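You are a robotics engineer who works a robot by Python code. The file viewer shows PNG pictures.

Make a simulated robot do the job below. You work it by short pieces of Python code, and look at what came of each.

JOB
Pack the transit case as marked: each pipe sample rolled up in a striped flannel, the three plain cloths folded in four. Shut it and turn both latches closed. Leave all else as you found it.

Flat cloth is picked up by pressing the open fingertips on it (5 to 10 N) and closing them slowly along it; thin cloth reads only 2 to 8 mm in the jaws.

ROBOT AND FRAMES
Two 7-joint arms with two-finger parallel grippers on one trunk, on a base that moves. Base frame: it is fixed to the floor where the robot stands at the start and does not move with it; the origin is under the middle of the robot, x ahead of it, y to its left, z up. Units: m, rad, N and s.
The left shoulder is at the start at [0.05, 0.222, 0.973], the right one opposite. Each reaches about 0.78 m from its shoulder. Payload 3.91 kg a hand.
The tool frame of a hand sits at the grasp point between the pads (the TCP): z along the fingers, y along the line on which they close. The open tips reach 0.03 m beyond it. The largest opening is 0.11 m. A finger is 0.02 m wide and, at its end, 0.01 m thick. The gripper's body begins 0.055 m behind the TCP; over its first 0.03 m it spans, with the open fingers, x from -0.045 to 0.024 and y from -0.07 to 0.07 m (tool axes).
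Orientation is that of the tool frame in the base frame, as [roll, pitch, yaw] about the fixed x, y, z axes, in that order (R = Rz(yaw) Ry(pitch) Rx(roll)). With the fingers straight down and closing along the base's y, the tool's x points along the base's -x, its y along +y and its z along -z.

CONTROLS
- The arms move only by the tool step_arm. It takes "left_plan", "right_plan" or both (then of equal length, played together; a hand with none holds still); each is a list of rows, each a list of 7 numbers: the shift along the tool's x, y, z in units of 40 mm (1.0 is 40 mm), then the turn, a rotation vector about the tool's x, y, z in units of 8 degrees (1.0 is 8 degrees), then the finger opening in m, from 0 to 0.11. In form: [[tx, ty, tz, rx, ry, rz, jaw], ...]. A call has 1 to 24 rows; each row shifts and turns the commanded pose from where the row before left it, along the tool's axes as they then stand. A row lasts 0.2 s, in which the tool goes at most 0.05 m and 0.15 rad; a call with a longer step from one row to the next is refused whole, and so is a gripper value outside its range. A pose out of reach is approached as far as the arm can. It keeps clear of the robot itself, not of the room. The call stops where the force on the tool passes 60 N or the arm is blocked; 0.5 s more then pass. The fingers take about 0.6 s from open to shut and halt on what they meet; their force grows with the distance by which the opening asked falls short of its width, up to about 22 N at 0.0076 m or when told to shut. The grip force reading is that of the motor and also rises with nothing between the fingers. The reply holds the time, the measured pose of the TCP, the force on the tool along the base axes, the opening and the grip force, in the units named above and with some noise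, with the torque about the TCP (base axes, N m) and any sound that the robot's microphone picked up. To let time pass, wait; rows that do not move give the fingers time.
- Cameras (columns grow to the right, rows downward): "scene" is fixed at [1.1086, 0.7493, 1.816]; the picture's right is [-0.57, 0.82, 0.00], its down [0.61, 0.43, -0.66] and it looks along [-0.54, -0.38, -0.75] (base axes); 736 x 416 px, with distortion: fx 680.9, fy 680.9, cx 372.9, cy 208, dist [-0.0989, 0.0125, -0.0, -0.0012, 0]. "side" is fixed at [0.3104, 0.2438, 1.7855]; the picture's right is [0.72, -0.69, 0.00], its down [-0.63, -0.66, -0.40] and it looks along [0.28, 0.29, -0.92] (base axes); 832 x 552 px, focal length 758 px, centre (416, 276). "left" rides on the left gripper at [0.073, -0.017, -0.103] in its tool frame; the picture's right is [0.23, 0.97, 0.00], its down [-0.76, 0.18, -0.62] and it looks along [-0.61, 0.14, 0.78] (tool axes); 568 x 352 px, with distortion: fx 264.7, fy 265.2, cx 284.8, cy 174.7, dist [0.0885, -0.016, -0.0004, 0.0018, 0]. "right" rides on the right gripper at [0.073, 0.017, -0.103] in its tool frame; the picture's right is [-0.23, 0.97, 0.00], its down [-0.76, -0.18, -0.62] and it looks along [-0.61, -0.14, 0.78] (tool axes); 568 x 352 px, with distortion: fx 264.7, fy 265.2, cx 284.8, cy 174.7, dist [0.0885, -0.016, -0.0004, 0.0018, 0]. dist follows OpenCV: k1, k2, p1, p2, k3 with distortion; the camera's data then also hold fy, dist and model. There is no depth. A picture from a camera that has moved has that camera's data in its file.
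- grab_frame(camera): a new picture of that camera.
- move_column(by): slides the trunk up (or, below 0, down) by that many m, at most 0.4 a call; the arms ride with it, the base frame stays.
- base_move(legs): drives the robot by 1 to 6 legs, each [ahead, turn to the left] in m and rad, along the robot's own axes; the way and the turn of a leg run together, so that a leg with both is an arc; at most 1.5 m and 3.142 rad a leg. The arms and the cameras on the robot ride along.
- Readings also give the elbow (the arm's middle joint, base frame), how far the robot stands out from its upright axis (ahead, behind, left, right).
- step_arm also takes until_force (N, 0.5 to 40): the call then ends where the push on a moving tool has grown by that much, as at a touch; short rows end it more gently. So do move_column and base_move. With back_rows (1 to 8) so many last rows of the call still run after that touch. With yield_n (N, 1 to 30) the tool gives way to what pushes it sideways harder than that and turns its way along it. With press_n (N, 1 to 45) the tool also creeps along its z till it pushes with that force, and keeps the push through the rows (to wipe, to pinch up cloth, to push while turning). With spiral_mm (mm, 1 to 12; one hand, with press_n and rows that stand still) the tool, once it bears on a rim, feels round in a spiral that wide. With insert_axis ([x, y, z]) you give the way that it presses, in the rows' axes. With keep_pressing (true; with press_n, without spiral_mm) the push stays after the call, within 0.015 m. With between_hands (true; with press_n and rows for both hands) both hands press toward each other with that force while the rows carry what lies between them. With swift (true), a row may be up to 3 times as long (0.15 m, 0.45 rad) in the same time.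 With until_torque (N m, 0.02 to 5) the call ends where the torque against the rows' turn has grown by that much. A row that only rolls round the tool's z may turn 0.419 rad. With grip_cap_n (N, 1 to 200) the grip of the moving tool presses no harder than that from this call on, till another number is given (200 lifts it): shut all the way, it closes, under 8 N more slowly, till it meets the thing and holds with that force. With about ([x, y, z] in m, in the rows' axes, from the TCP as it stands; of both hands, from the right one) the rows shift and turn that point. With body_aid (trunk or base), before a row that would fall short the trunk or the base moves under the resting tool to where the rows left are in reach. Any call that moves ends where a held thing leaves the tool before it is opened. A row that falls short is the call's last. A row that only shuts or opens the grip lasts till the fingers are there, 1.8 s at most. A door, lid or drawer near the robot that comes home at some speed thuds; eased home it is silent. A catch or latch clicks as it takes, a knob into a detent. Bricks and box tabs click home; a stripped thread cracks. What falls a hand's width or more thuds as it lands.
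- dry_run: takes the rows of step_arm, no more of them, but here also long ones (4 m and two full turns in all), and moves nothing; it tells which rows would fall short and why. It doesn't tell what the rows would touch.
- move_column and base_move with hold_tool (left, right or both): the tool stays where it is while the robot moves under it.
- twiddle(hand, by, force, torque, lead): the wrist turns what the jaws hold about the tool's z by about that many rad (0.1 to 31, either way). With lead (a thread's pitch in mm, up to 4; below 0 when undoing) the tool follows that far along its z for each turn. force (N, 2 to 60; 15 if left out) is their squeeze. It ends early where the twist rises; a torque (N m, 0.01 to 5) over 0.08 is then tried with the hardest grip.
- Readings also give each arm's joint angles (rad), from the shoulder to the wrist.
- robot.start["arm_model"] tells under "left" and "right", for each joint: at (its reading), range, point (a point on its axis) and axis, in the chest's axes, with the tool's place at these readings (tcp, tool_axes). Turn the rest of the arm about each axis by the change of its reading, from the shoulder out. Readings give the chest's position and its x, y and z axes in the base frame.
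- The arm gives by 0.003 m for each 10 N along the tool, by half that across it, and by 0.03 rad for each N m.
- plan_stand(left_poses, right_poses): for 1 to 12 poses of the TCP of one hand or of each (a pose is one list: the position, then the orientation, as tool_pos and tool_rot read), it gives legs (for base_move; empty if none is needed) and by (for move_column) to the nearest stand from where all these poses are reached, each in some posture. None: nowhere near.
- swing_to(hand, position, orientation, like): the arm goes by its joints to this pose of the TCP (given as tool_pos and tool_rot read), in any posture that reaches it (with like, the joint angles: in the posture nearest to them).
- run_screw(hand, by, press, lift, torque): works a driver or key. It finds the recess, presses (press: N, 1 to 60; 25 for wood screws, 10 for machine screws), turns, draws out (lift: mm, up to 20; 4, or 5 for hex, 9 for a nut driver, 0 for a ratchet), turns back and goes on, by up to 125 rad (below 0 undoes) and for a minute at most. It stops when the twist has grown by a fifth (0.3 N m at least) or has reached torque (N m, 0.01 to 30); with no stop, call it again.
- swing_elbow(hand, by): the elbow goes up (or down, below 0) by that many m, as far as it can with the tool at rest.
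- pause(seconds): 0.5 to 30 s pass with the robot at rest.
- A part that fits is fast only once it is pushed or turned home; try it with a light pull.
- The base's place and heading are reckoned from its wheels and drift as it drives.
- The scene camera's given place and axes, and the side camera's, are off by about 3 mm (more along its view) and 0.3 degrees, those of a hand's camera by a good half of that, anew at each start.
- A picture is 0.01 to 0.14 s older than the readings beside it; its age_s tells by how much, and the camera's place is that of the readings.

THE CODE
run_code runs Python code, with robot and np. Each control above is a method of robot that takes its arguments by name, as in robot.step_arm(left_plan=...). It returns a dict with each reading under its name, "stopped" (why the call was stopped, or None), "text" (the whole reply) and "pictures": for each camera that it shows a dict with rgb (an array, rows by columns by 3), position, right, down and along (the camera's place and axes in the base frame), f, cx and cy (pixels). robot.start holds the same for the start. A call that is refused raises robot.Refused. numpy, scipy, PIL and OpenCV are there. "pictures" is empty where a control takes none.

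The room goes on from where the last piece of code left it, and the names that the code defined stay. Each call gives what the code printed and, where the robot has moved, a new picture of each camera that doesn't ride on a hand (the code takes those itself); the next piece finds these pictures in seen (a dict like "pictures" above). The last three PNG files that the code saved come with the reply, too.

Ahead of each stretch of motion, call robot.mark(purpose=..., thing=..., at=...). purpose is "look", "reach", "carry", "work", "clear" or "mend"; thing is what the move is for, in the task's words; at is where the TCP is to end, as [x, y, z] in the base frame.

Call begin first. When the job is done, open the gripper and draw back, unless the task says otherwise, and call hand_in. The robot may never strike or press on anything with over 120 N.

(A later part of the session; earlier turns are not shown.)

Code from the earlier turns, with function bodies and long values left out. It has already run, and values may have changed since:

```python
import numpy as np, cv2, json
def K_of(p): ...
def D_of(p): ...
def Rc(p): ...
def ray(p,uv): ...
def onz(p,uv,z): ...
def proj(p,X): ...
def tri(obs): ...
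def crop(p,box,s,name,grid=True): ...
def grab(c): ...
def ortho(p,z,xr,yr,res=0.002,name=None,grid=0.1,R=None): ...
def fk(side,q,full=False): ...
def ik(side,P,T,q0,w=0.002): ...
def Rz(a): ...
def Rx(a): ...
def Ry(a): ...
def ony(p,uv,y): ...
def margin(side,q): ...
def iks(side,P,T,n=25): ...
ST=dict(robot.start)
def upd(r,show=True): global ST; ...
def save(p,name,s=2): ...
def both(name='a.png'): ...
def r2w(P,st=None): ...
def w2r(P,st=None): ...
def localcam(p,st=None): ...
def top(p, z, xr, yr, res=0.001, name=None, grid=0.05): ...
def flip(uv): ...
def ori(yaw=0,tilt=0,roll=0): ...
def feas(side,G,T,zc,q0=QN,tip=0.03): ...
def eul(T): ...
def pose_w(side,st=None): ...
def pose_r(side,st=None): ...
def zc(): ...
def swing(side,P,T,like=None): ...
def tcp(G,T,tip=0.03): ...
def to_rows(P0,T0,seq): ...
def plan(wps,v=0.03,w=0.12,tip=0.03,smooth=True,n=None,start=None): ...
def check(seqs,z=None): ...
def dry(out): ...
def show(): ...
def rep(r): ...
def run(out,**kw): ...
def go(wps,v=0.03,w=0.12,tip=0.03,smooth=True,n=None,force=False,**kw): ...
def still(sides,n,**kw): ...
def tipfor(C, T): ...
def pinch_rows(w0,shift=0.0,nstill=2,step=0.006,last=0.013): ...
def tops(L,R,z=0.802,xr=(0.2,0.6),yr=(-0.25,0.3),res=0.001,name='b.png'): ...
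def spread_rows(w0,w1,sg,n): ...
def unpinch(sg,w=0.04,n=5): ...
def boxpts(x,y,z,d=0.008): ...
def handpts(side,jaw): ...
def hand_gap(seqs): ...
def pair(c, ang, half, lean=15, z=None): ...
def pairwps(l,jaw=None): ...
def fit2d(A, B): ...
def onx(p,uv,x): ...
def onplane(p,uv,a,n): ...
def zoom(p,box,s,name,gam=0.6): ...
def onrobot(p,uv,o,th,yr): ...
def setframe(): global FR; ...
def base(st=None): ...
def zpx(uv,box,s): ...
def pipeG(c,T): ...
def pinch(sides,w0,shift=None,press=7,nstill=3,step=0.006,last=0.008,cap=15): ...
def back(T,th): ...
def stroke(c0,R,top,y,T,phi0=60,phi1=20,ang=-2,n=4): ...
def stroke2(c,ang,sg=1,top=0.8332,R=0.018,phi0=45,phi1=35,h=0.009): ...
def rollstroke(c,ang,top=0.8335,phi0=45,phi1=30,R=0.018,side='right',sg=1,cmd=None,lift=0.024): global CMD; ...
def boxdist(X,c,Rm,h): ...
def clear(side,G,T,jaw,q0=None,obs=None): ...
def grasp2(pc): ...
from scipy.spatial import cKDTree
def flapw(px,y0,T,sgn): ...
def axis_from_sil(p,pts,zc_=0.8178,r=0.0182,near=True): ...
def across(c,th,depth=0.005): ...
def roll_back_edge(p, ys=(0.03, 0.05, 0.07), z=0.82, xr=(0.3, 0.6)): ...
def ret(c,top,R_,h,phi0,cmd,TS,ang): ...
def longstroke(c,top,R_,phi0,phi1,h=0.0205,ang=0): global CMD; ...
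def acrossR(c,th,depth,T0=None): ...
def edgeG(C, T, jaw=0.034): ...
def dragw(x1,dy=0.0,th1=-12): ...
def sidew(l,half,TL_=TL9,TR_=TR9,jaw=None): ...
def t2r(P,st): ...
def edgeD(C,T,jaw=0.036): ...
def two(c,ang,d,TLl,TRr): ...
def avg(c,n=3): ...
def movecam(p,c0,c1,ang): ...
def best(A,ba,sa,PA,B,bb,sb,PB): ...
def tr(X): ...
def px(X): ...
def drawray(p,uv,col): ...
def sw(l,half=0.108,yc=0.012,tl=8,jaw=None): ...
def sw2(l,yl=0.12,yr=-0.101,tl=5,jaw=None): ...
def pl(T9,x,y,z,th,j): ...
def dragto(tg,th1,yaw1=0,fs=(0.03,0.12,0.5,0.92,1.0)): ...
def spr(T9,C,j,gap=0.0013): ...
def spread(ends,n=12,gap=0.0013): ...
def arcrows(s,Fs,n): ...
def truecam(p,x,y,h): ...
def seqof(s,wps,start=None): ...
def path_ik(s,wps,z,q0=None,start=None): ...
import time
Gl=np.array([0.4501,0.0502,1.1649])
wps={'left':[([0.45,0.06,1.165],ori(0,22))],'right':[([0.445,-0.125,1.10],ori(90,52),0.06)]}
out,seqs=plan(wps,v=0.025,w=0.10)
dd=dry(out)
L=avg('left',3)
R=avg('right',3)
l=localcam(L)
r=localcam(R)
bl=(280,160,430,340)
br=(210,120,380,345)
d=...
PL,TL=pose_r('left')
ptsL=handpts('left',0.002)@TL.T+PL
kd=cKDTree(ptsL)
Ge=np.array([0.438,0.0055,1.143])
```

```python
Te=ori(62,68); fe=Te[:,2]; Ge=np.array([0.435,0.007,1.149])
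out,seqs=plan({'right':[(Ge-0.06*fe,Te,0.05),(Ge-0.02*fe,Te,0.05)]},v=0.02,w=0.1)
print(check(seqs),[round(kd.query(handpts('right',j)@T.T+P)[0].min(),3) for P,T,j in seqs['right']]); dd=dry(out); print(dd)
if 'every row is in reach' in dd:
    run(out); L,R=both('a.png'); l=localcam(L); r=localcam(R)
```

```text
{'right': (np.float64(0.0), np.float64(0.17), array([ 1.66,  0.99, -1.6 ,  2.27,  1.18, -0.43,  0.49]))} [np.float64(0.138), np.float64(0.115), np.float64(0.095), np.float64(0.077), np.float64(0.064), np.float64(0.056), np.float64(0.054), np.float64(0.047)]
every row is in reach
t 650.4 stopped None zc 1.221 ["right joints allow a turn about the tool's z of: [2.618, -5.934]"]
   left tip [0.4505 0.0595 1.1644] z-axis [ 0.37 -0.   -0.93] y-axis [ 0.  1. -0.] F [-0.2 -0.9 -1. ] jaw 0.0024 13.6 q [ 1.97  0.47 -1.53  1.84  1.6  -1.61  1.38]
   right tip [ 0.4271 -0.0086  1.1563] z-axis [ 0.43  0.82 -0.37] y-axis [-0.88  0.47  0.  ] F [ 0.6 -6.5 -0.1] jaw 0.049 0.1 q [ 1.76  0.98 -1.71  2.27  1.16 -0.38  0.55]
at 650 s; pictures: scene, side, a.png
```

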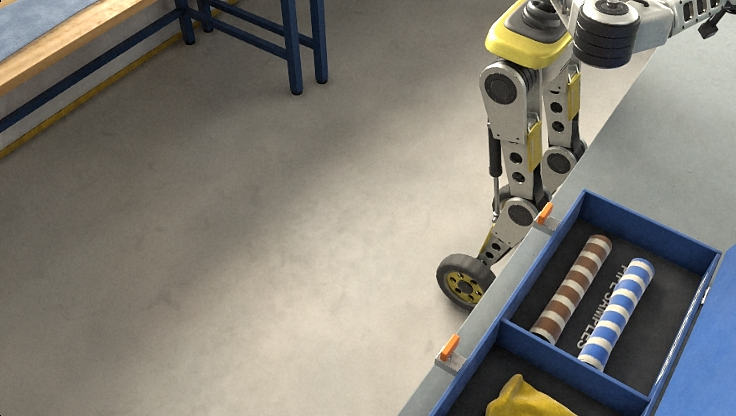

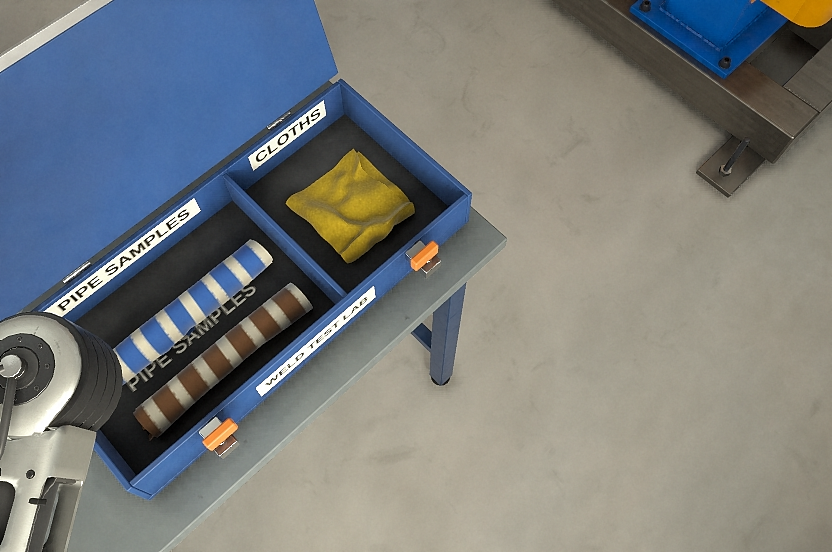

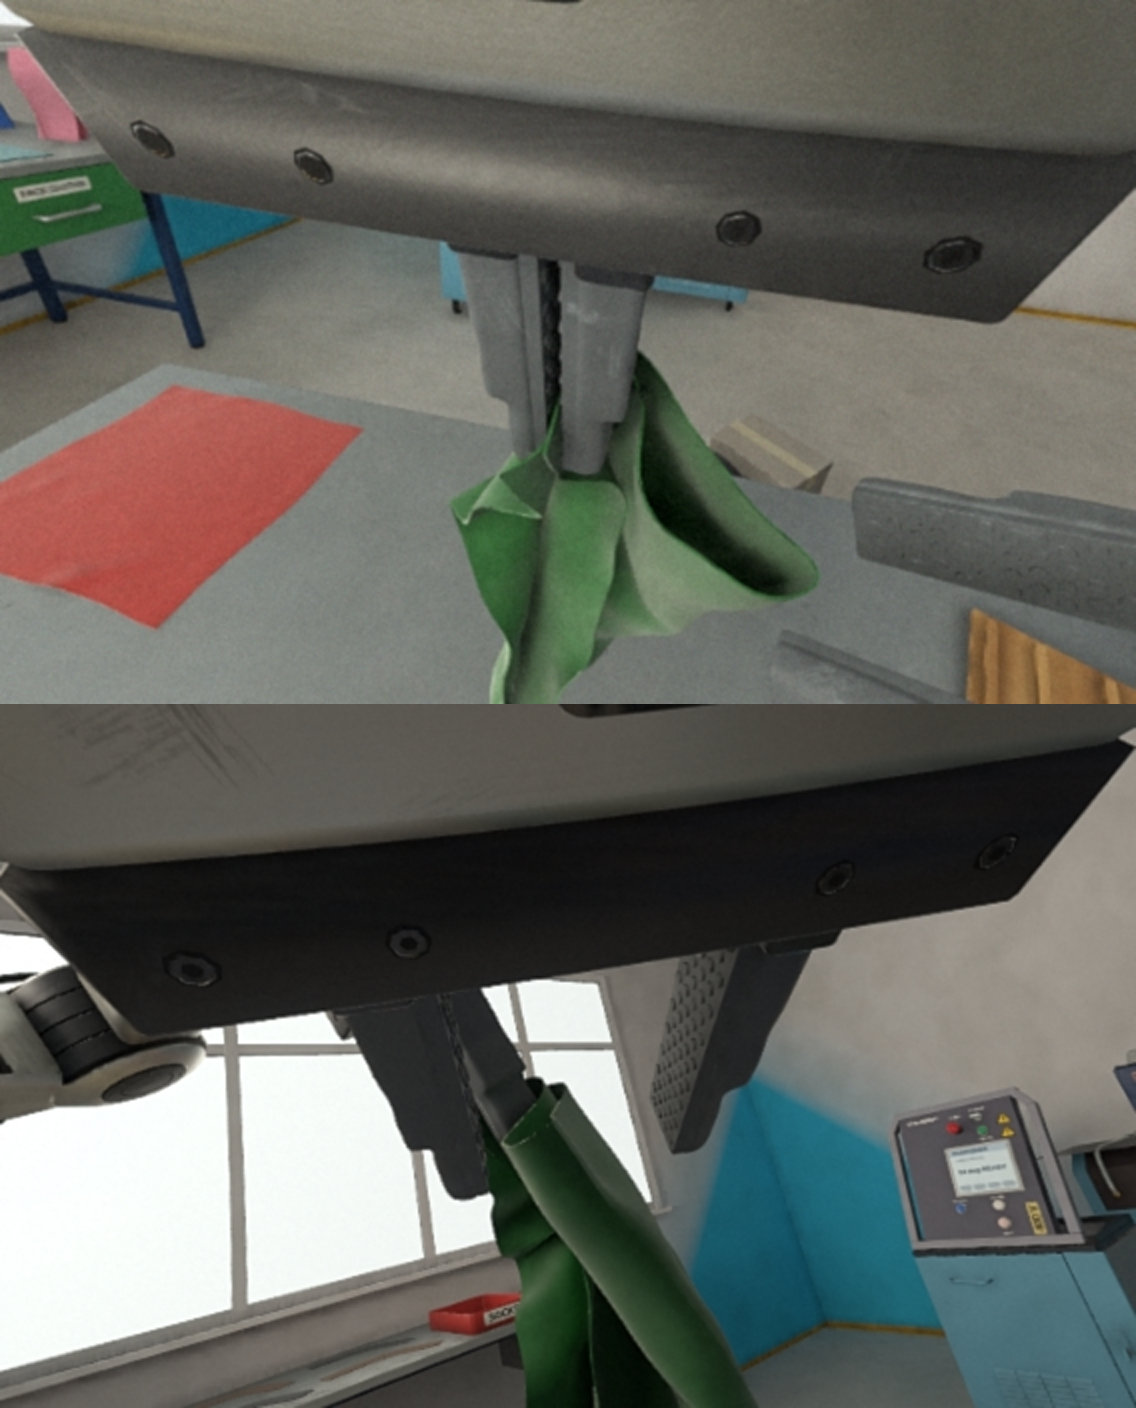

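```python
PR,TR=pose_r('right'); Gr=PR+0.03*TR[:,2]
for a,b in [((818,572),(522,1146)),((800,595),(504,1143)),((812,565),(540,1130)),((814,586),(512,1146))]:
    X,e=tri([(l,flip(a)),(r,flip(b))]); print(X,e,((X-Gr)@TR).round(4))
```

```text
[ 0.4212 -0.0018  1.1625] [array([ 5.7, -8.6]), array([-4.1,  6.7])] [-0.0069  0.0084  0.0006]
[0.416  0.0017 1.1629] [array([ 3.1, -4.9]), array([-2.4,  3.5])] [-0.0075  0.0146  0.0012]
[ 0.4253 -0.0026  1.1638] [array([ 1.8, -2.5]), array([-1.2,  2. ])] [-0.0087  0.0044  0.0013]
[ 0.418  -0.0008  1.1624] [array([ 4.8, -7.5]), array([-3.6,  5.6])] [-0.0066  0.0116  0.0001]
at 650 s; pictures: none, as the robot has not moved
```

```python
Ge=Gr+TR@np.array([-0.003,0.004,0.024])
go({'right':[(Ge-0.004*fe,Te,0.046),(Ge,Te,0.03),(Ge,Te,0.008)]},v=0.01,n=7)
run({'right':[[0,0,-0.02,0,0,0,0.0],[0,0,0,0,0,0,0.0]]},grip_cap_n=15)
L,R=both('a.png')
```

```text
t 652.7 stopped None zc 1.221 ["right joints allow a turn about the tool's z of: [3.491, -5.934]"]
   left tip [0.4504 0.0594 1.1645] z-axis [ 0.37 -0.   -0.93] y-axis [ 0.  1. -0.] F [-0.2 -1.1 -1. ] jaw 0.0024 13.2 q [ 1.97  0.47 -1.53  1.84  1.6  -1.61  1.38]
   right tip [0.4347 0.0133 1.1499] z-axis [ 0.44  0.82 -0.38] y-axis [-0.88  0.47 -0.  ] F [-1.1 -5.1 -0.2] jaw 0.008 0.3 q [ 1.69  0.89 -1.66  2.23  1.03 -0.43  0.66]
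t 653.8 stopped None zc 1.221 ["right joints allow a turn about the tool's z of: [3.491, -5.934]"]
   left tip [0.4504 0.0594 1.1645] z-axis [ 0.37 -0.   -0.93] y-axis [ 0.  1. -0.] F [-0.3 -1.1 -0.9] jaw 0.0024 13.4 q [ 1.97  0.47 -1.53  1.84  1.6  -1.61  1.38]
   right tip [0.434  0.0127 1.15  ] z-axis [ 0.44  0.82 -0.38] y-axis [-0.88  0.47 -0.  ] F [-0.6 -5.7 -0.1] jaw 0.0022 13.1 q [ 1.69  0.89 -1.66  2.23  1.03 -0.43  0.66]
at 654 s; pictures: scene, side, a.png
```

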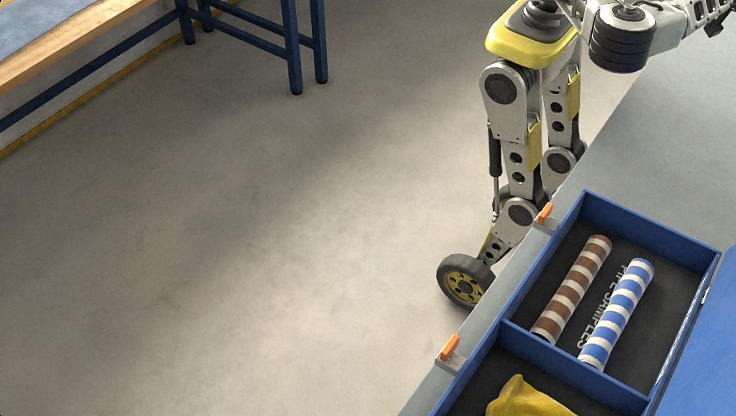

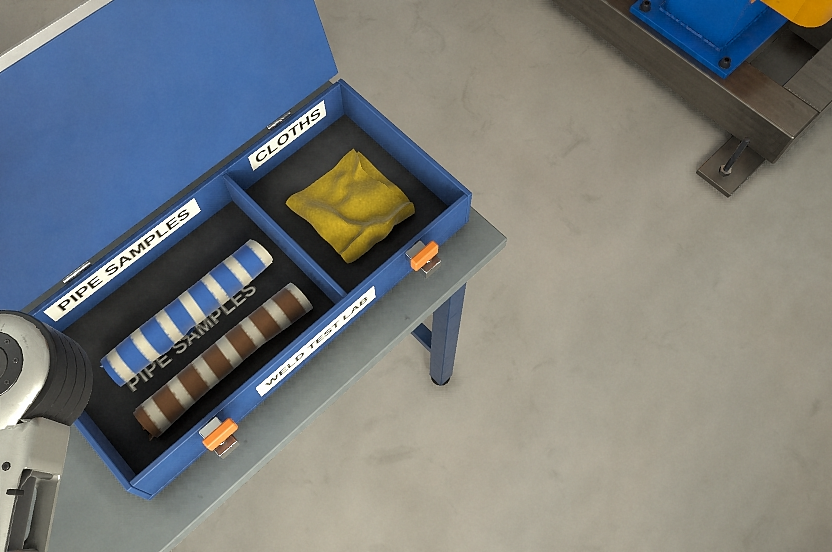

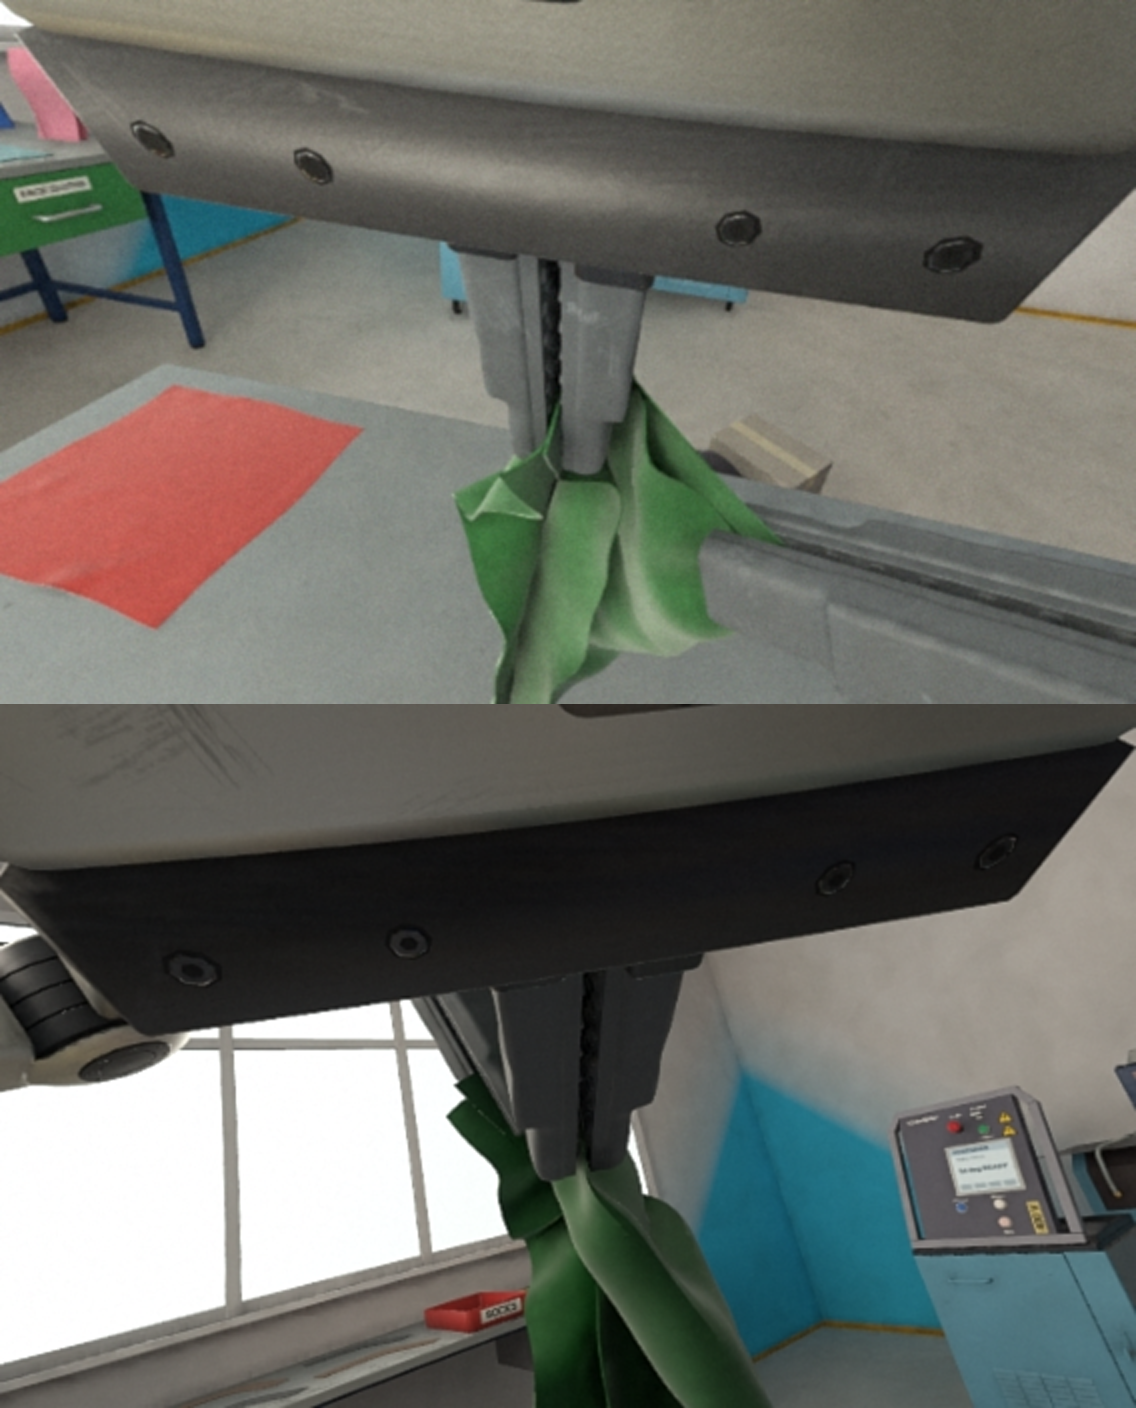

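```python
wps={'left':[([0.445,0.062,1.168],ori(-50,22)),([0.44,0.045,1.175],ori(-90,15))],
     'right':[([0.438,-0.008,1.16],ori(76,55)),([0.44,-0.047,1.178],ori(90,20))]}
out,seqs=plan(wps,v=0.02,w=0.11)
print(len(out['left']),check(seqs),hand_gap(seqs),[round(float(np.linalg.norm(a[0]+.03*a[1][:,2]-b[0]-.03*b[1][:,2])),3) for a,b in zip(seqs['left'],seqs['right'])]); d=dry(out); print(d)
if 'every row is in reach' in d and hand_gap(seqs).min()>0.015:
    run(out); time.sleep(1.0)
    L,R=both('a.png')
```

```text
15 {'left': (np.float64(0.0), np.float64(0.34), array([ 1.81,  0.48, -1.34,  1.58,  1.9 , -1.66, -0.39])), 'right': (np.float64(0.0), np.float64(0.31), array([ 2.  ,  0.56, -1.61,  1.61,  2.11, -1.43, -0.49]))} [0.027 0.03  0.035 0.038 0.039 0.041 0.044 0.046 0.049 0.051 0.051 0.051 0.053 0.05  0.043] [0.053, 0.054, 0.056, 0.058, 0.061, 0.064, 0.067, 0.07, 0.073, 0.076, 0.079, 0.082, 0.085, 0.089, 0.092]
every row is in reach
t 657.4 stopped None zc 1.221 ["left joints allow a turn about the tool's z of: [2.618, -3.84]", "right joints allow a turn about the tool's z of: [3.84, -2.618]"]
   left tip [0.4403 0.0447 1.1748] z-axis [-0.   -0.26 -0.97] y-axis [ 1.  0. -0.] F [-1.3 -1.1 -1.8] jaw 0.0024 13.6 q [ 1.79  0.48 -1.32  1.58  1.89 -1.67 -0.38]
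   right tip [ 0.4401 -0.0468  1.1791] z-axis [-0.    0.34 -0.94] y-axis [-1. -0.  0.] F [ 1.2 -0.8 -0.9] jaw 0.0022 12.5 q [ 2.06  0.55 -1.69  1.61  2.16 -1.39 -0.52]
at 658 s; pictures: scene, side, a.png
```

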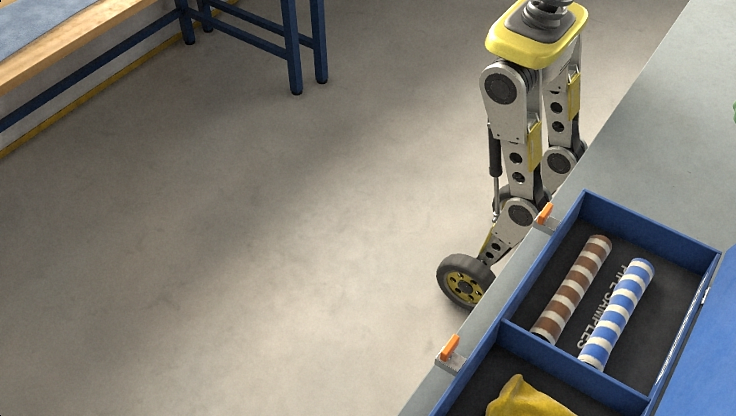

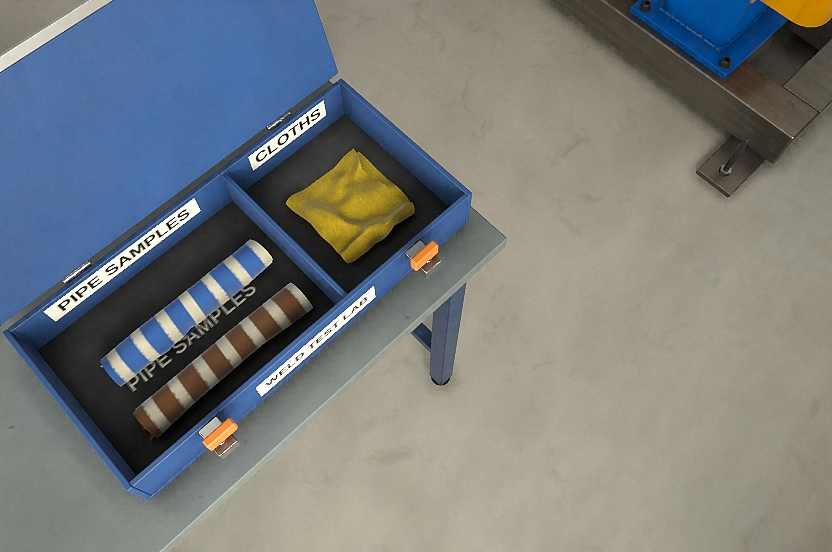

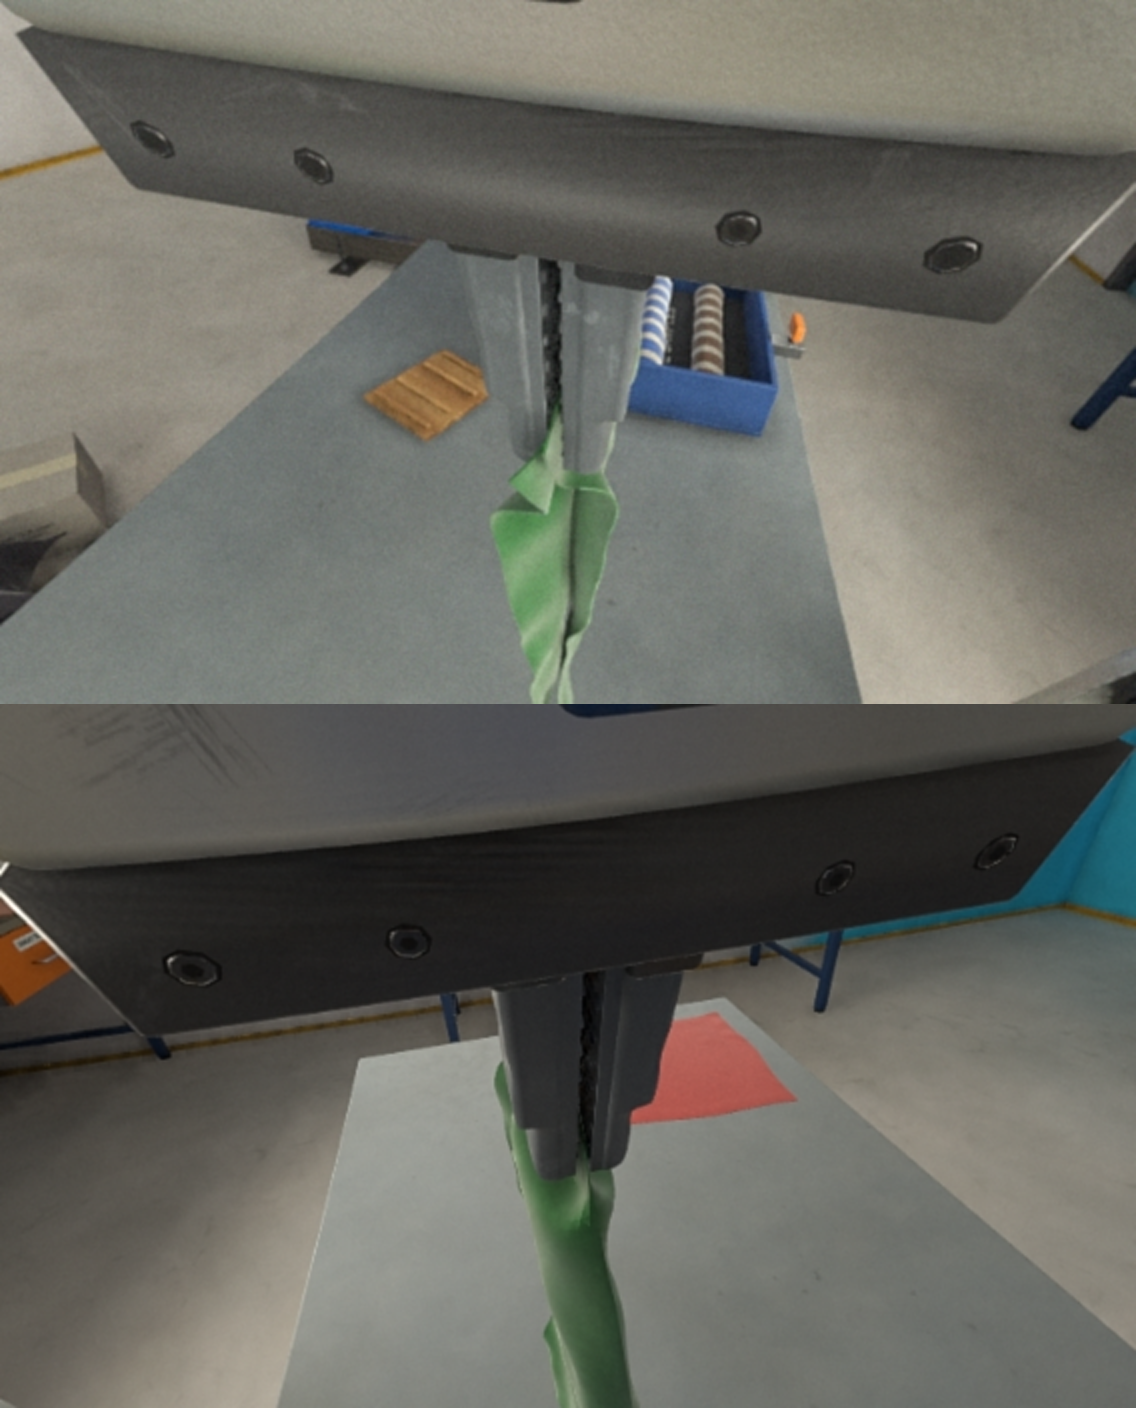

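```python
def curtain(l,half=0.051,dy=0.0,ll=14,lr=18,jaw=None,yaw=0):
    w={'left':[],'right':[]}; Y=Rz(np.radians(yaw))
    for x,y,z,th in l:
        c=np.array([x,y,z])
        w['left'].append((c+Y@np.array([0,half,-0.002]),Y@back(ori(-90,ll),th),jaw))
        w['right'].append((c+Y@np.array([0,-half,0.002]),Y@back(ori(90,lr),th),jaw))
    return w
out,seqs=plan(curtain([(0.42,-0.05,1.205,-15)]),v=0.02,w=0.08)
print(check(seqs),hand_gap(seqs)); d=dry(out); print(d)
if 'every row is in reach' in d:
    robot.mark(purpose='carry',thing='green cloth',at=[0.60,0.66,1.2])
    run(out)
    r=robot.base_move(legs=[[-0.14,0],[0,-1.894],[0.52,0],[0.452,1.885]]); upd(r); setframe(); show()
    time.sleep(1.0); L,R=both('a.png')
```

```text
{'left': (np.float64(0.0), np.float64(0.36), array([ 1.9 ,  0.41, -1.32,  1.76,  1.73, -1.59, -0.19])), 'right': (np.float64(0.0), np.float64(0.61), array([ 2.2 ,  0.79, -1.68,  1.91,  2.  , -1.35, -0.47]))} [0.044 0.045 0.046 0.047]
every row is in reach
t 659.5 stopped None zc 1.22 ["left joints allow a turn about the tool's z of: [2.793, -3.84]", "right joints allow a turn about the tool's z of: [3.84, -2.618]"]
   left tip [ 0.4191 -0.0006  1.2024] z-axis [ 0.25 -0.24 -0.94] y-axis [ 0.97 -0.    0.26] F [ 0.5 -7.7 -1.9] jaw 0.0024 13.8 q [ 1.92  0.41 -1.34  1.76  1.75 -1.58 -0.19]
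   right tip [ 0.4194 -0.099   1.2067] z-axis [ 0.25  0.32 -0.91] y-axis [-0.96 -0.   -0.26] F [ 0.3  4.4 -0.8] jaw 0.0022 13.5 q [ 2.21  0.79 -1.69  1.91  2.01 -1.33 -0.47]
t 672.7 stopped None base [0.517, 0.4259, 1.692] chest z 1.2199
  left [0.4614, 0.8319, 1.2312] [2.873, 0.239, -3.079] F [4.9, -0.9, -2.0] jaw 0.0024 12.7 q [1.916, 0.412, -1.335, 1.763, 1.749, -1.578, -0.182]
  right [0.578, 0.8465, 1.2344] [-2.866, 0.309, 0.204] F [-2.6, 0.3, -0.9] jaw 0.0022 12.9 q [2.206, 0.785, -1.688, 1.909, 2.009, -1.337, -0.466]
   ['cut short: leg 4']
   left tip [0.4192 0.0008 1.2031] z-axis [ 0.25 -0.24 -0.94] y-axis [0.97 0.01 0.26] F [-1.5 -4.8 -2. ] jaw 0.0024 12.7 q [ 1.92  0.41 -1.34  1.76  1.75 -1.58 -0.18]
   right tip [ 0.4195 -0.1     1.2069] z-axis [ 0.25  0.31 -0.92] y-axis [-0.97  0.   -0.26] F [ 0.6  2.5 -0.9] jaw 0.0022 12.9 q [ 2.21  0.78 -1.69  1.91  2.01 -1.34 -0.47]
at 674 s; pictures: scene, side, a.png
```

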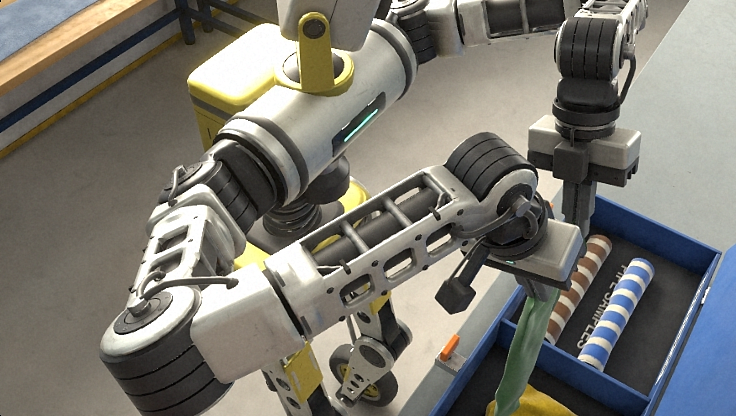

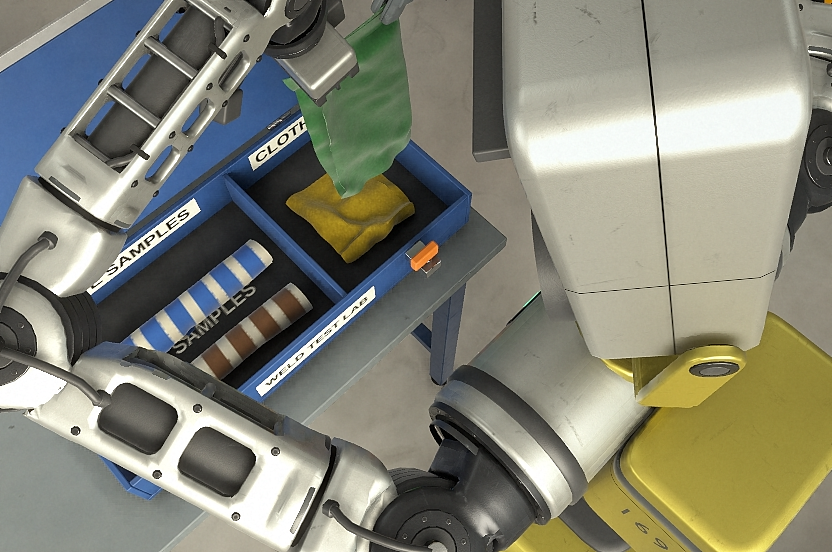

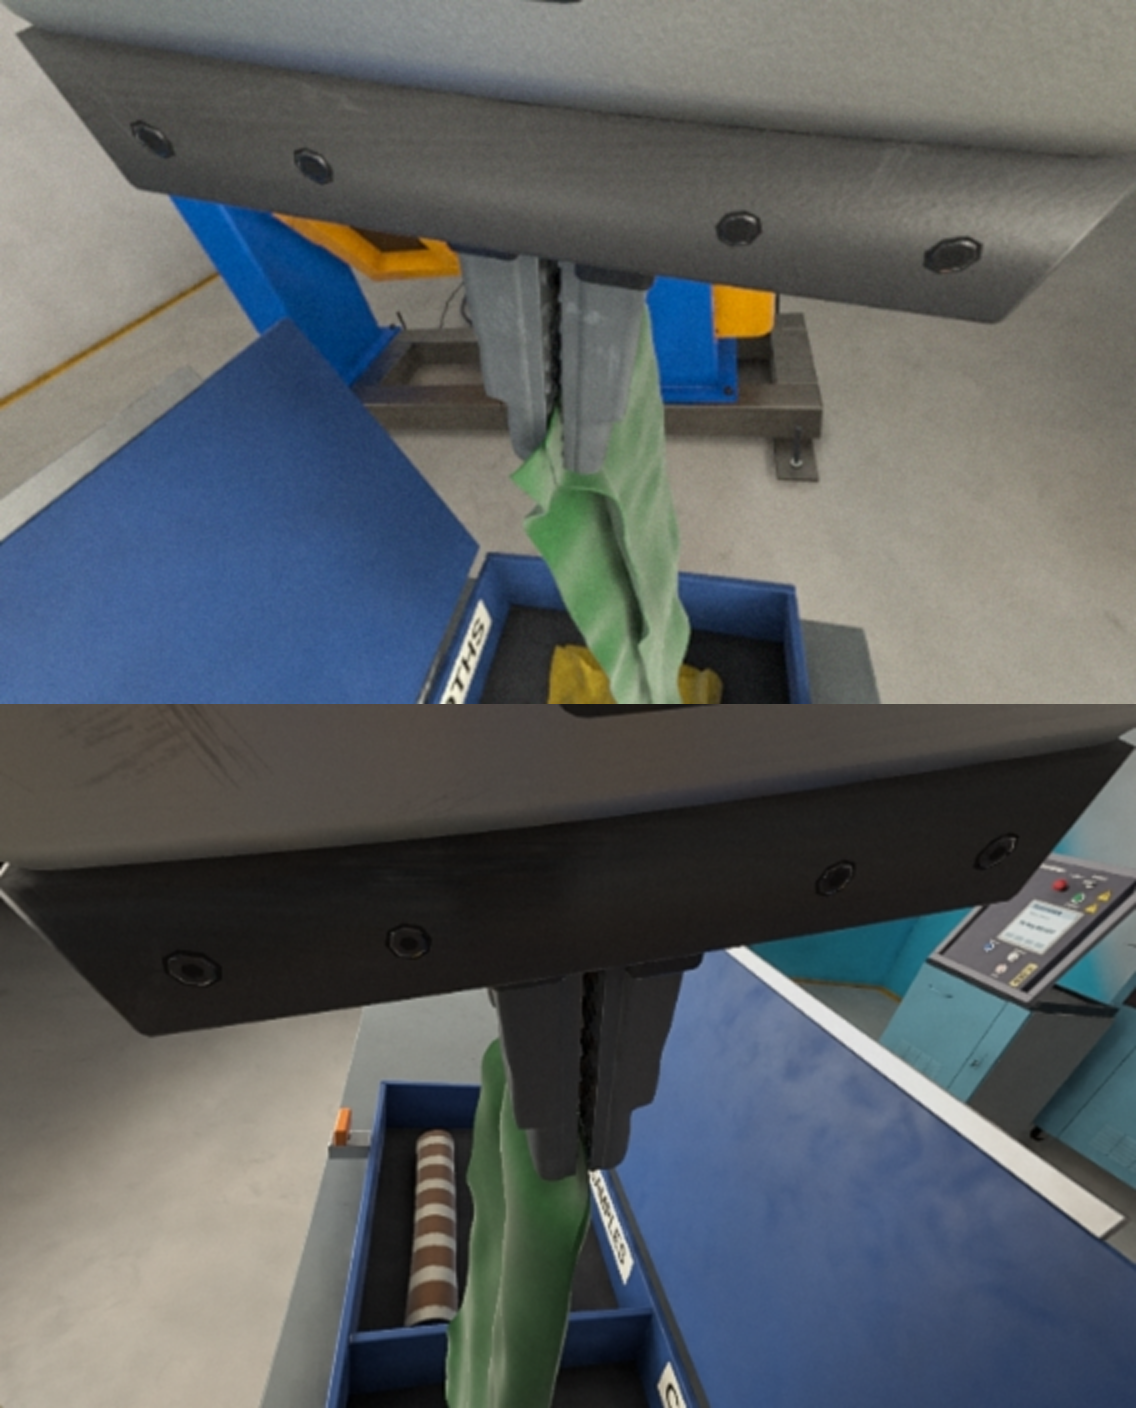

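```python
print(ST['text'])
l=localcam(L); r=localcam(R)
for nm,c,uv,z in [('L back-right rim',l,(489,553),0.875),('L front-right rim',l,(793,587),0.875),('R front-left rim',r,(384,1082),0.875),('R div front',r,(350,1337),0.875),('R div back',r,(650,1311),0.875),('yellow far',l,(552,646),0.82),('yellow near',l,(720,674),0.82),('bench corner',l,(862,629),0.80),('latch',r,(343,1122),0.91)]:
    print(nm,onz(c,flip(uv),z).round(3))
```

```text
t: 672.7
left_tool_pos: [0.4614, 0.8319, 1.2312]
left_tool_rot: [2.873, 0.239, -3.079]
left_wrist_force: [4.9, -0.9, -2.0]
left_moment: [0.25, 0.13, 0.09]
left_opening: 0.0024
left_grip_force: 12.7
left_joint angles: [1.916, 0.412, -1.335, 1.763, 1.749, -1.578, -0.182]
left_elbow: [0.16, 0.695, 1.319]
right_tool_pos: [0.578, 0.8465, 1.2344]
right_tool_rot: [-2.866, 0.309, 0.204]
right_wrist_force: [-2.6, 0.3, -0.9]
right_moment: [-0.22, 0.34, 0.26]
right_opening: 0.0022
right_grip_force: 12.9
right_joint angles: [2.206, 0.785, -1.688, 1.909, 2.009, -1.337, -0.466]
right_elbow: [0.907, 0.705, 1.351]
trunk travel left (down, up): [-0.462, 0.021]
robot x, y, heading: [0.517, 0.4259, 1.692]
stands out: [0.45, 0.29, 0.38, 0.48]
chest position: [0.5191, 0.4242, 1.2199]
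chest axes: [[-0.1206, 0.9927, 0.0003], [-0.9927, -0.1206, 0.0001], [0.0001, -0.0002, 1.0]]
cut short: leg 4
L back-right rim [ 0.605 -0.173  0.875]
L front-right rim [ 0.334 -0.17   0.875]
R front-left rim [0.348 0.414 0.875]
R div front [0.346 0.062 0.875]
R div back [0.601 0.056 0.875]
yellow far [ 0.539 -0.123  0.82 ]
yellow near [ 0.393 -0.121  0.82 ]
bench corner [ 0.277 -0.186  0.8  ]
latch [0.314 0.284 0.91 ]
at 674 s; pictures: none, as the robot has not moved
```

```python
Sd=avg('side',3); Sc=avg('scene',3)
crop(Sd['rgb'],(260,0,480,290),4,'a.png',False); crop(Sc['rgb'],(420,260,640,416),5,'b.png',False)
from scipy.optimize import least_squares
# fit the stand from rim corners seen by both the side camera and the hand cameras
pw=[onz(Sd,uv,0.875) for uv in [(340,80),(471,193),(130,484),(346,294),(226,175)]]
pr=[np.array(a) for a in [[0.605,-0.173],[0.334,-0.17],[0.348,0.414],[0.346,0.062],[0.601,0.056]]]
def res(v): return np.concatenate([(Rz(np.radians(v[2]))[:2,:2]@a+v[:2]-b[:2]) for a,b in zip(pr,pw)])
s=least_squares(res,[0.57,0.23,91]); print(s.x,s.fun.round(3)); TP=s.x
sd=truecam(Sd,*TP); sc=truecam(Sc,*TP)
def onx(c,uv,x):
    d=ray(c,uv)[0]; o=np.array(c['position']); return o+d*(x-o[0])/d[0]
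for uv in [(343,197),(410,141),(283,80)]:
    print([onx(sd,uv,x).round(3) for x in (0.41,0.425)])
for uv in [(287,202),(354,149),(414,208),(349,263)]: print('yellow',onz(sd,uv,0.82).round(3))
```

```text
[ 0.5746  0.2321 91.486 ] [ 0.006  0.001  0.007 -0.001 -0.011 -0.004 -0.001 -0.001 -0.     0.004]
[array([ 0.41 , -0.004,  0.97 ]), array([ 0.425, -0.014,  0.939])]
[array([ 0.41 , -0.121,  0.968]), array([ 0.425, -0.136,  0.937])]
[array([0.41 , 0.038, 1.233]), array([0.425, 0.029, 1.212])]
yellow [0.534 0.01  0.82 ]
yellow [ 0.531 -0.121  0.82 ]
yellow [ 0.395 -0.113  0.82 ]
yellow [0.398 0.013 0.82 ]
at 674 s; pictures: a.png, b.png
```

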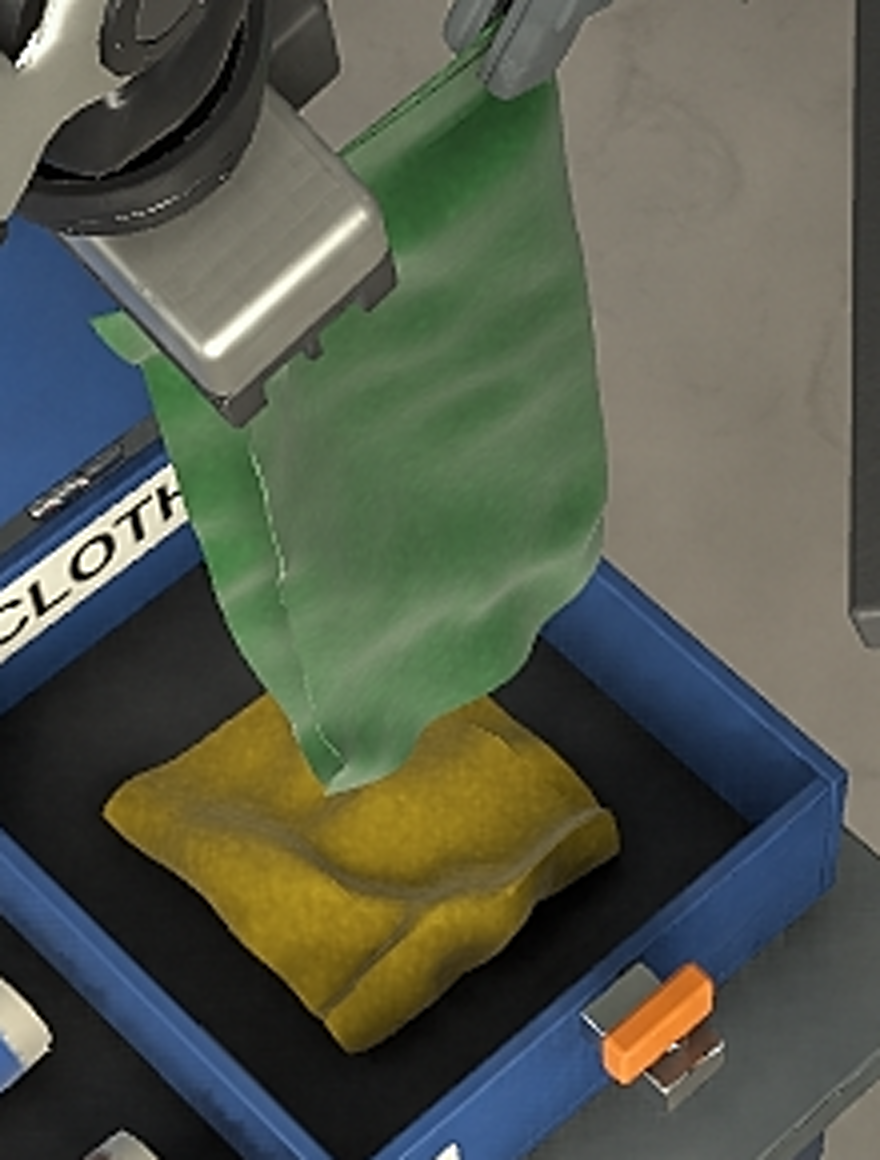

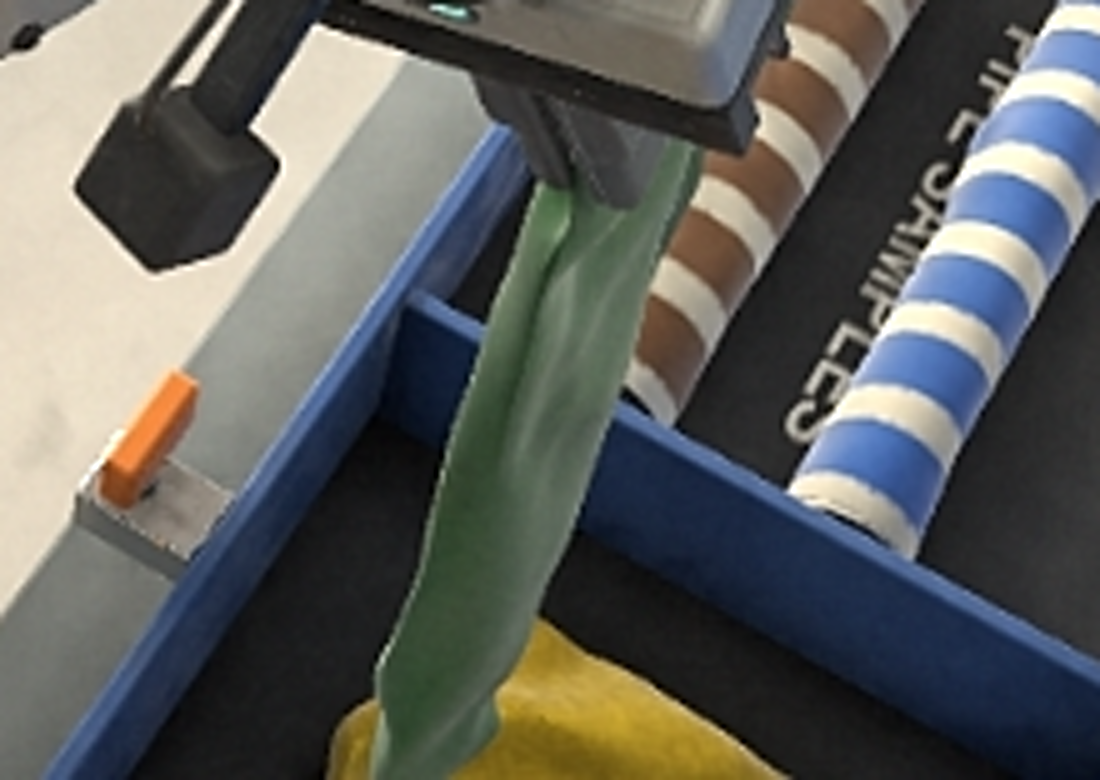

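```python
def casemodel(xf,xb,yr,yd,yaw,lat,step=0.005):
    # xf, xb: outer front and back of the case at y=yr; yr right wall (outer), yd divider
    pts=[]; Y=Rz(np.radians(yaw)); o=np.array([xf,yr,0])
    def box(x,y,z):
        g=np.stack(np.meshgrid(*[np.arange(a,b+1e-6,step) for a,b in (x,y,z)]),-1).reshape(-1,3); pts.append(g@Y.T+o)
    D=xb-xf; W=0.58; zs=(0.81,0.875)
    box((0,0.008),(0,W),zs); box((D-0.008,D),(0,W),zs); box((0,D),(0,0.008),zs); box((0,D),(W-0.008,W),zs); box((0,D),(yd-yr-0.004,yd-yr+0.004),zs)
    for y in lat: box((-0.04,-0.02),(y-0.026,y+0.026),(0.875,0.915))
    g=np.array([[D+0.003+s*np.sin(np.radians(12.5)),y,0.878+s*np.cos(np.radians(12.5))] for s in np.arange(0,0.30,step) for y in np.arange(0,W,step)]); pts.append(g@Y.T+o)
    return cKDTree(np.vstack(pts))
CASE=casemodel(0.334,0.606,-0.173,0.058,-1.4,[0.12,0.452])
def clear(seqs):
    return {s:np.round([CASE.query(handpts(s,j)@T.T+P)[0].min() for P,T,j in seq],3) for s,seq in seqs.items()}
def curtain(l,half=0.049,dz=0.002,ll=14,lr=18,jaw=None,yaw=-1.4):
    w={'left':[],'right':[]}; Y=Rz(np.radians(yaw))
    for a in l:
        x,y,z,th=a[:4]; j=a[4] if len(a)>4 else jaw
        c=np.array([x,y,z])
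        w['left'].append((c+Y@np.array([0,half,dz]),Y@back(ori(-90,ll),th),j))
        w['right'].append((c+Y@np.array([0,-half,-dz]),Y@back(ori(90,lr),th),j))
    return w
out,seqs=plan(curtain([(0.378,-0.044,1.125,-14),(0.378,-0.044,1.088,-14),(0.40,-0.046,1.06,-15),(0.47,-0.052,1.0,-17),(0.545,-0.058,0.948,-18)]),v=0.016,w=0.08)
print(len(out['left']),check(seqs),hand_gap(seqs).min(),{k:v.min() for k,v in clear(seqs).items()}); d=dry(out); print(d)
if 'every row is in reach' in d:
    robot.mark(purpose='work',thing='green cloth',at=r2w([0.545,-0.058,0.975]).tolist())
    run(out); time.sleep(0.5)
    L,R=both('a.png'); Sd=avg('side',3); crop(Sd['rgb'],(240,70,480,300),4,'b.png',False)
```

```text
22 {'left': (np.float64(0.0), np.float64(0.44), array([ 1.47,  0.31, -1.64,  1.42,  1.31, -1.09, -0.47])), 'right': (np.float64(0.0), np.float64(0.27), array([ 1.67,  0.63, -1.97,  1.6 ,  1.56, -0.8 , -0.6 ]))} 0.042 {'left': np.float64(0.06), 'right': np.float64(0.057)}
every row is in reach
t 678.6 stopped None zc 1.22 ["left joints allow a turn about the tool's z of: [2.443, -4.189]", "right joints allow a turn about the tool's z of: [3.491, -2.269]"]
   left tip [ 0.5463 -0.0092  0.9495] z-axis [ 0.29 -0.25 -0.92] y-axis [ 0.95 -0.02  0.31] F [-1.9 -2.6 -0.4] jaw 0.0024 13.3 q [ 1.47  0.3  -1.64  1.41  1.32 -1.1  -0.47]
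   right tip [ 0.5441 -0.1065  0.9462] z-axis [ 0.3   0.3  -0.91] y-axis [-0.95  0.02 -0.31] F [-0.7 -3.9 -1.3] jaw 0.0022 13.2 q [ 1.68  0.63 -1.97  1.6   1.57 -0.8  -0.61]
at 679 s; pictures: scene, side, a.png, b.png
```

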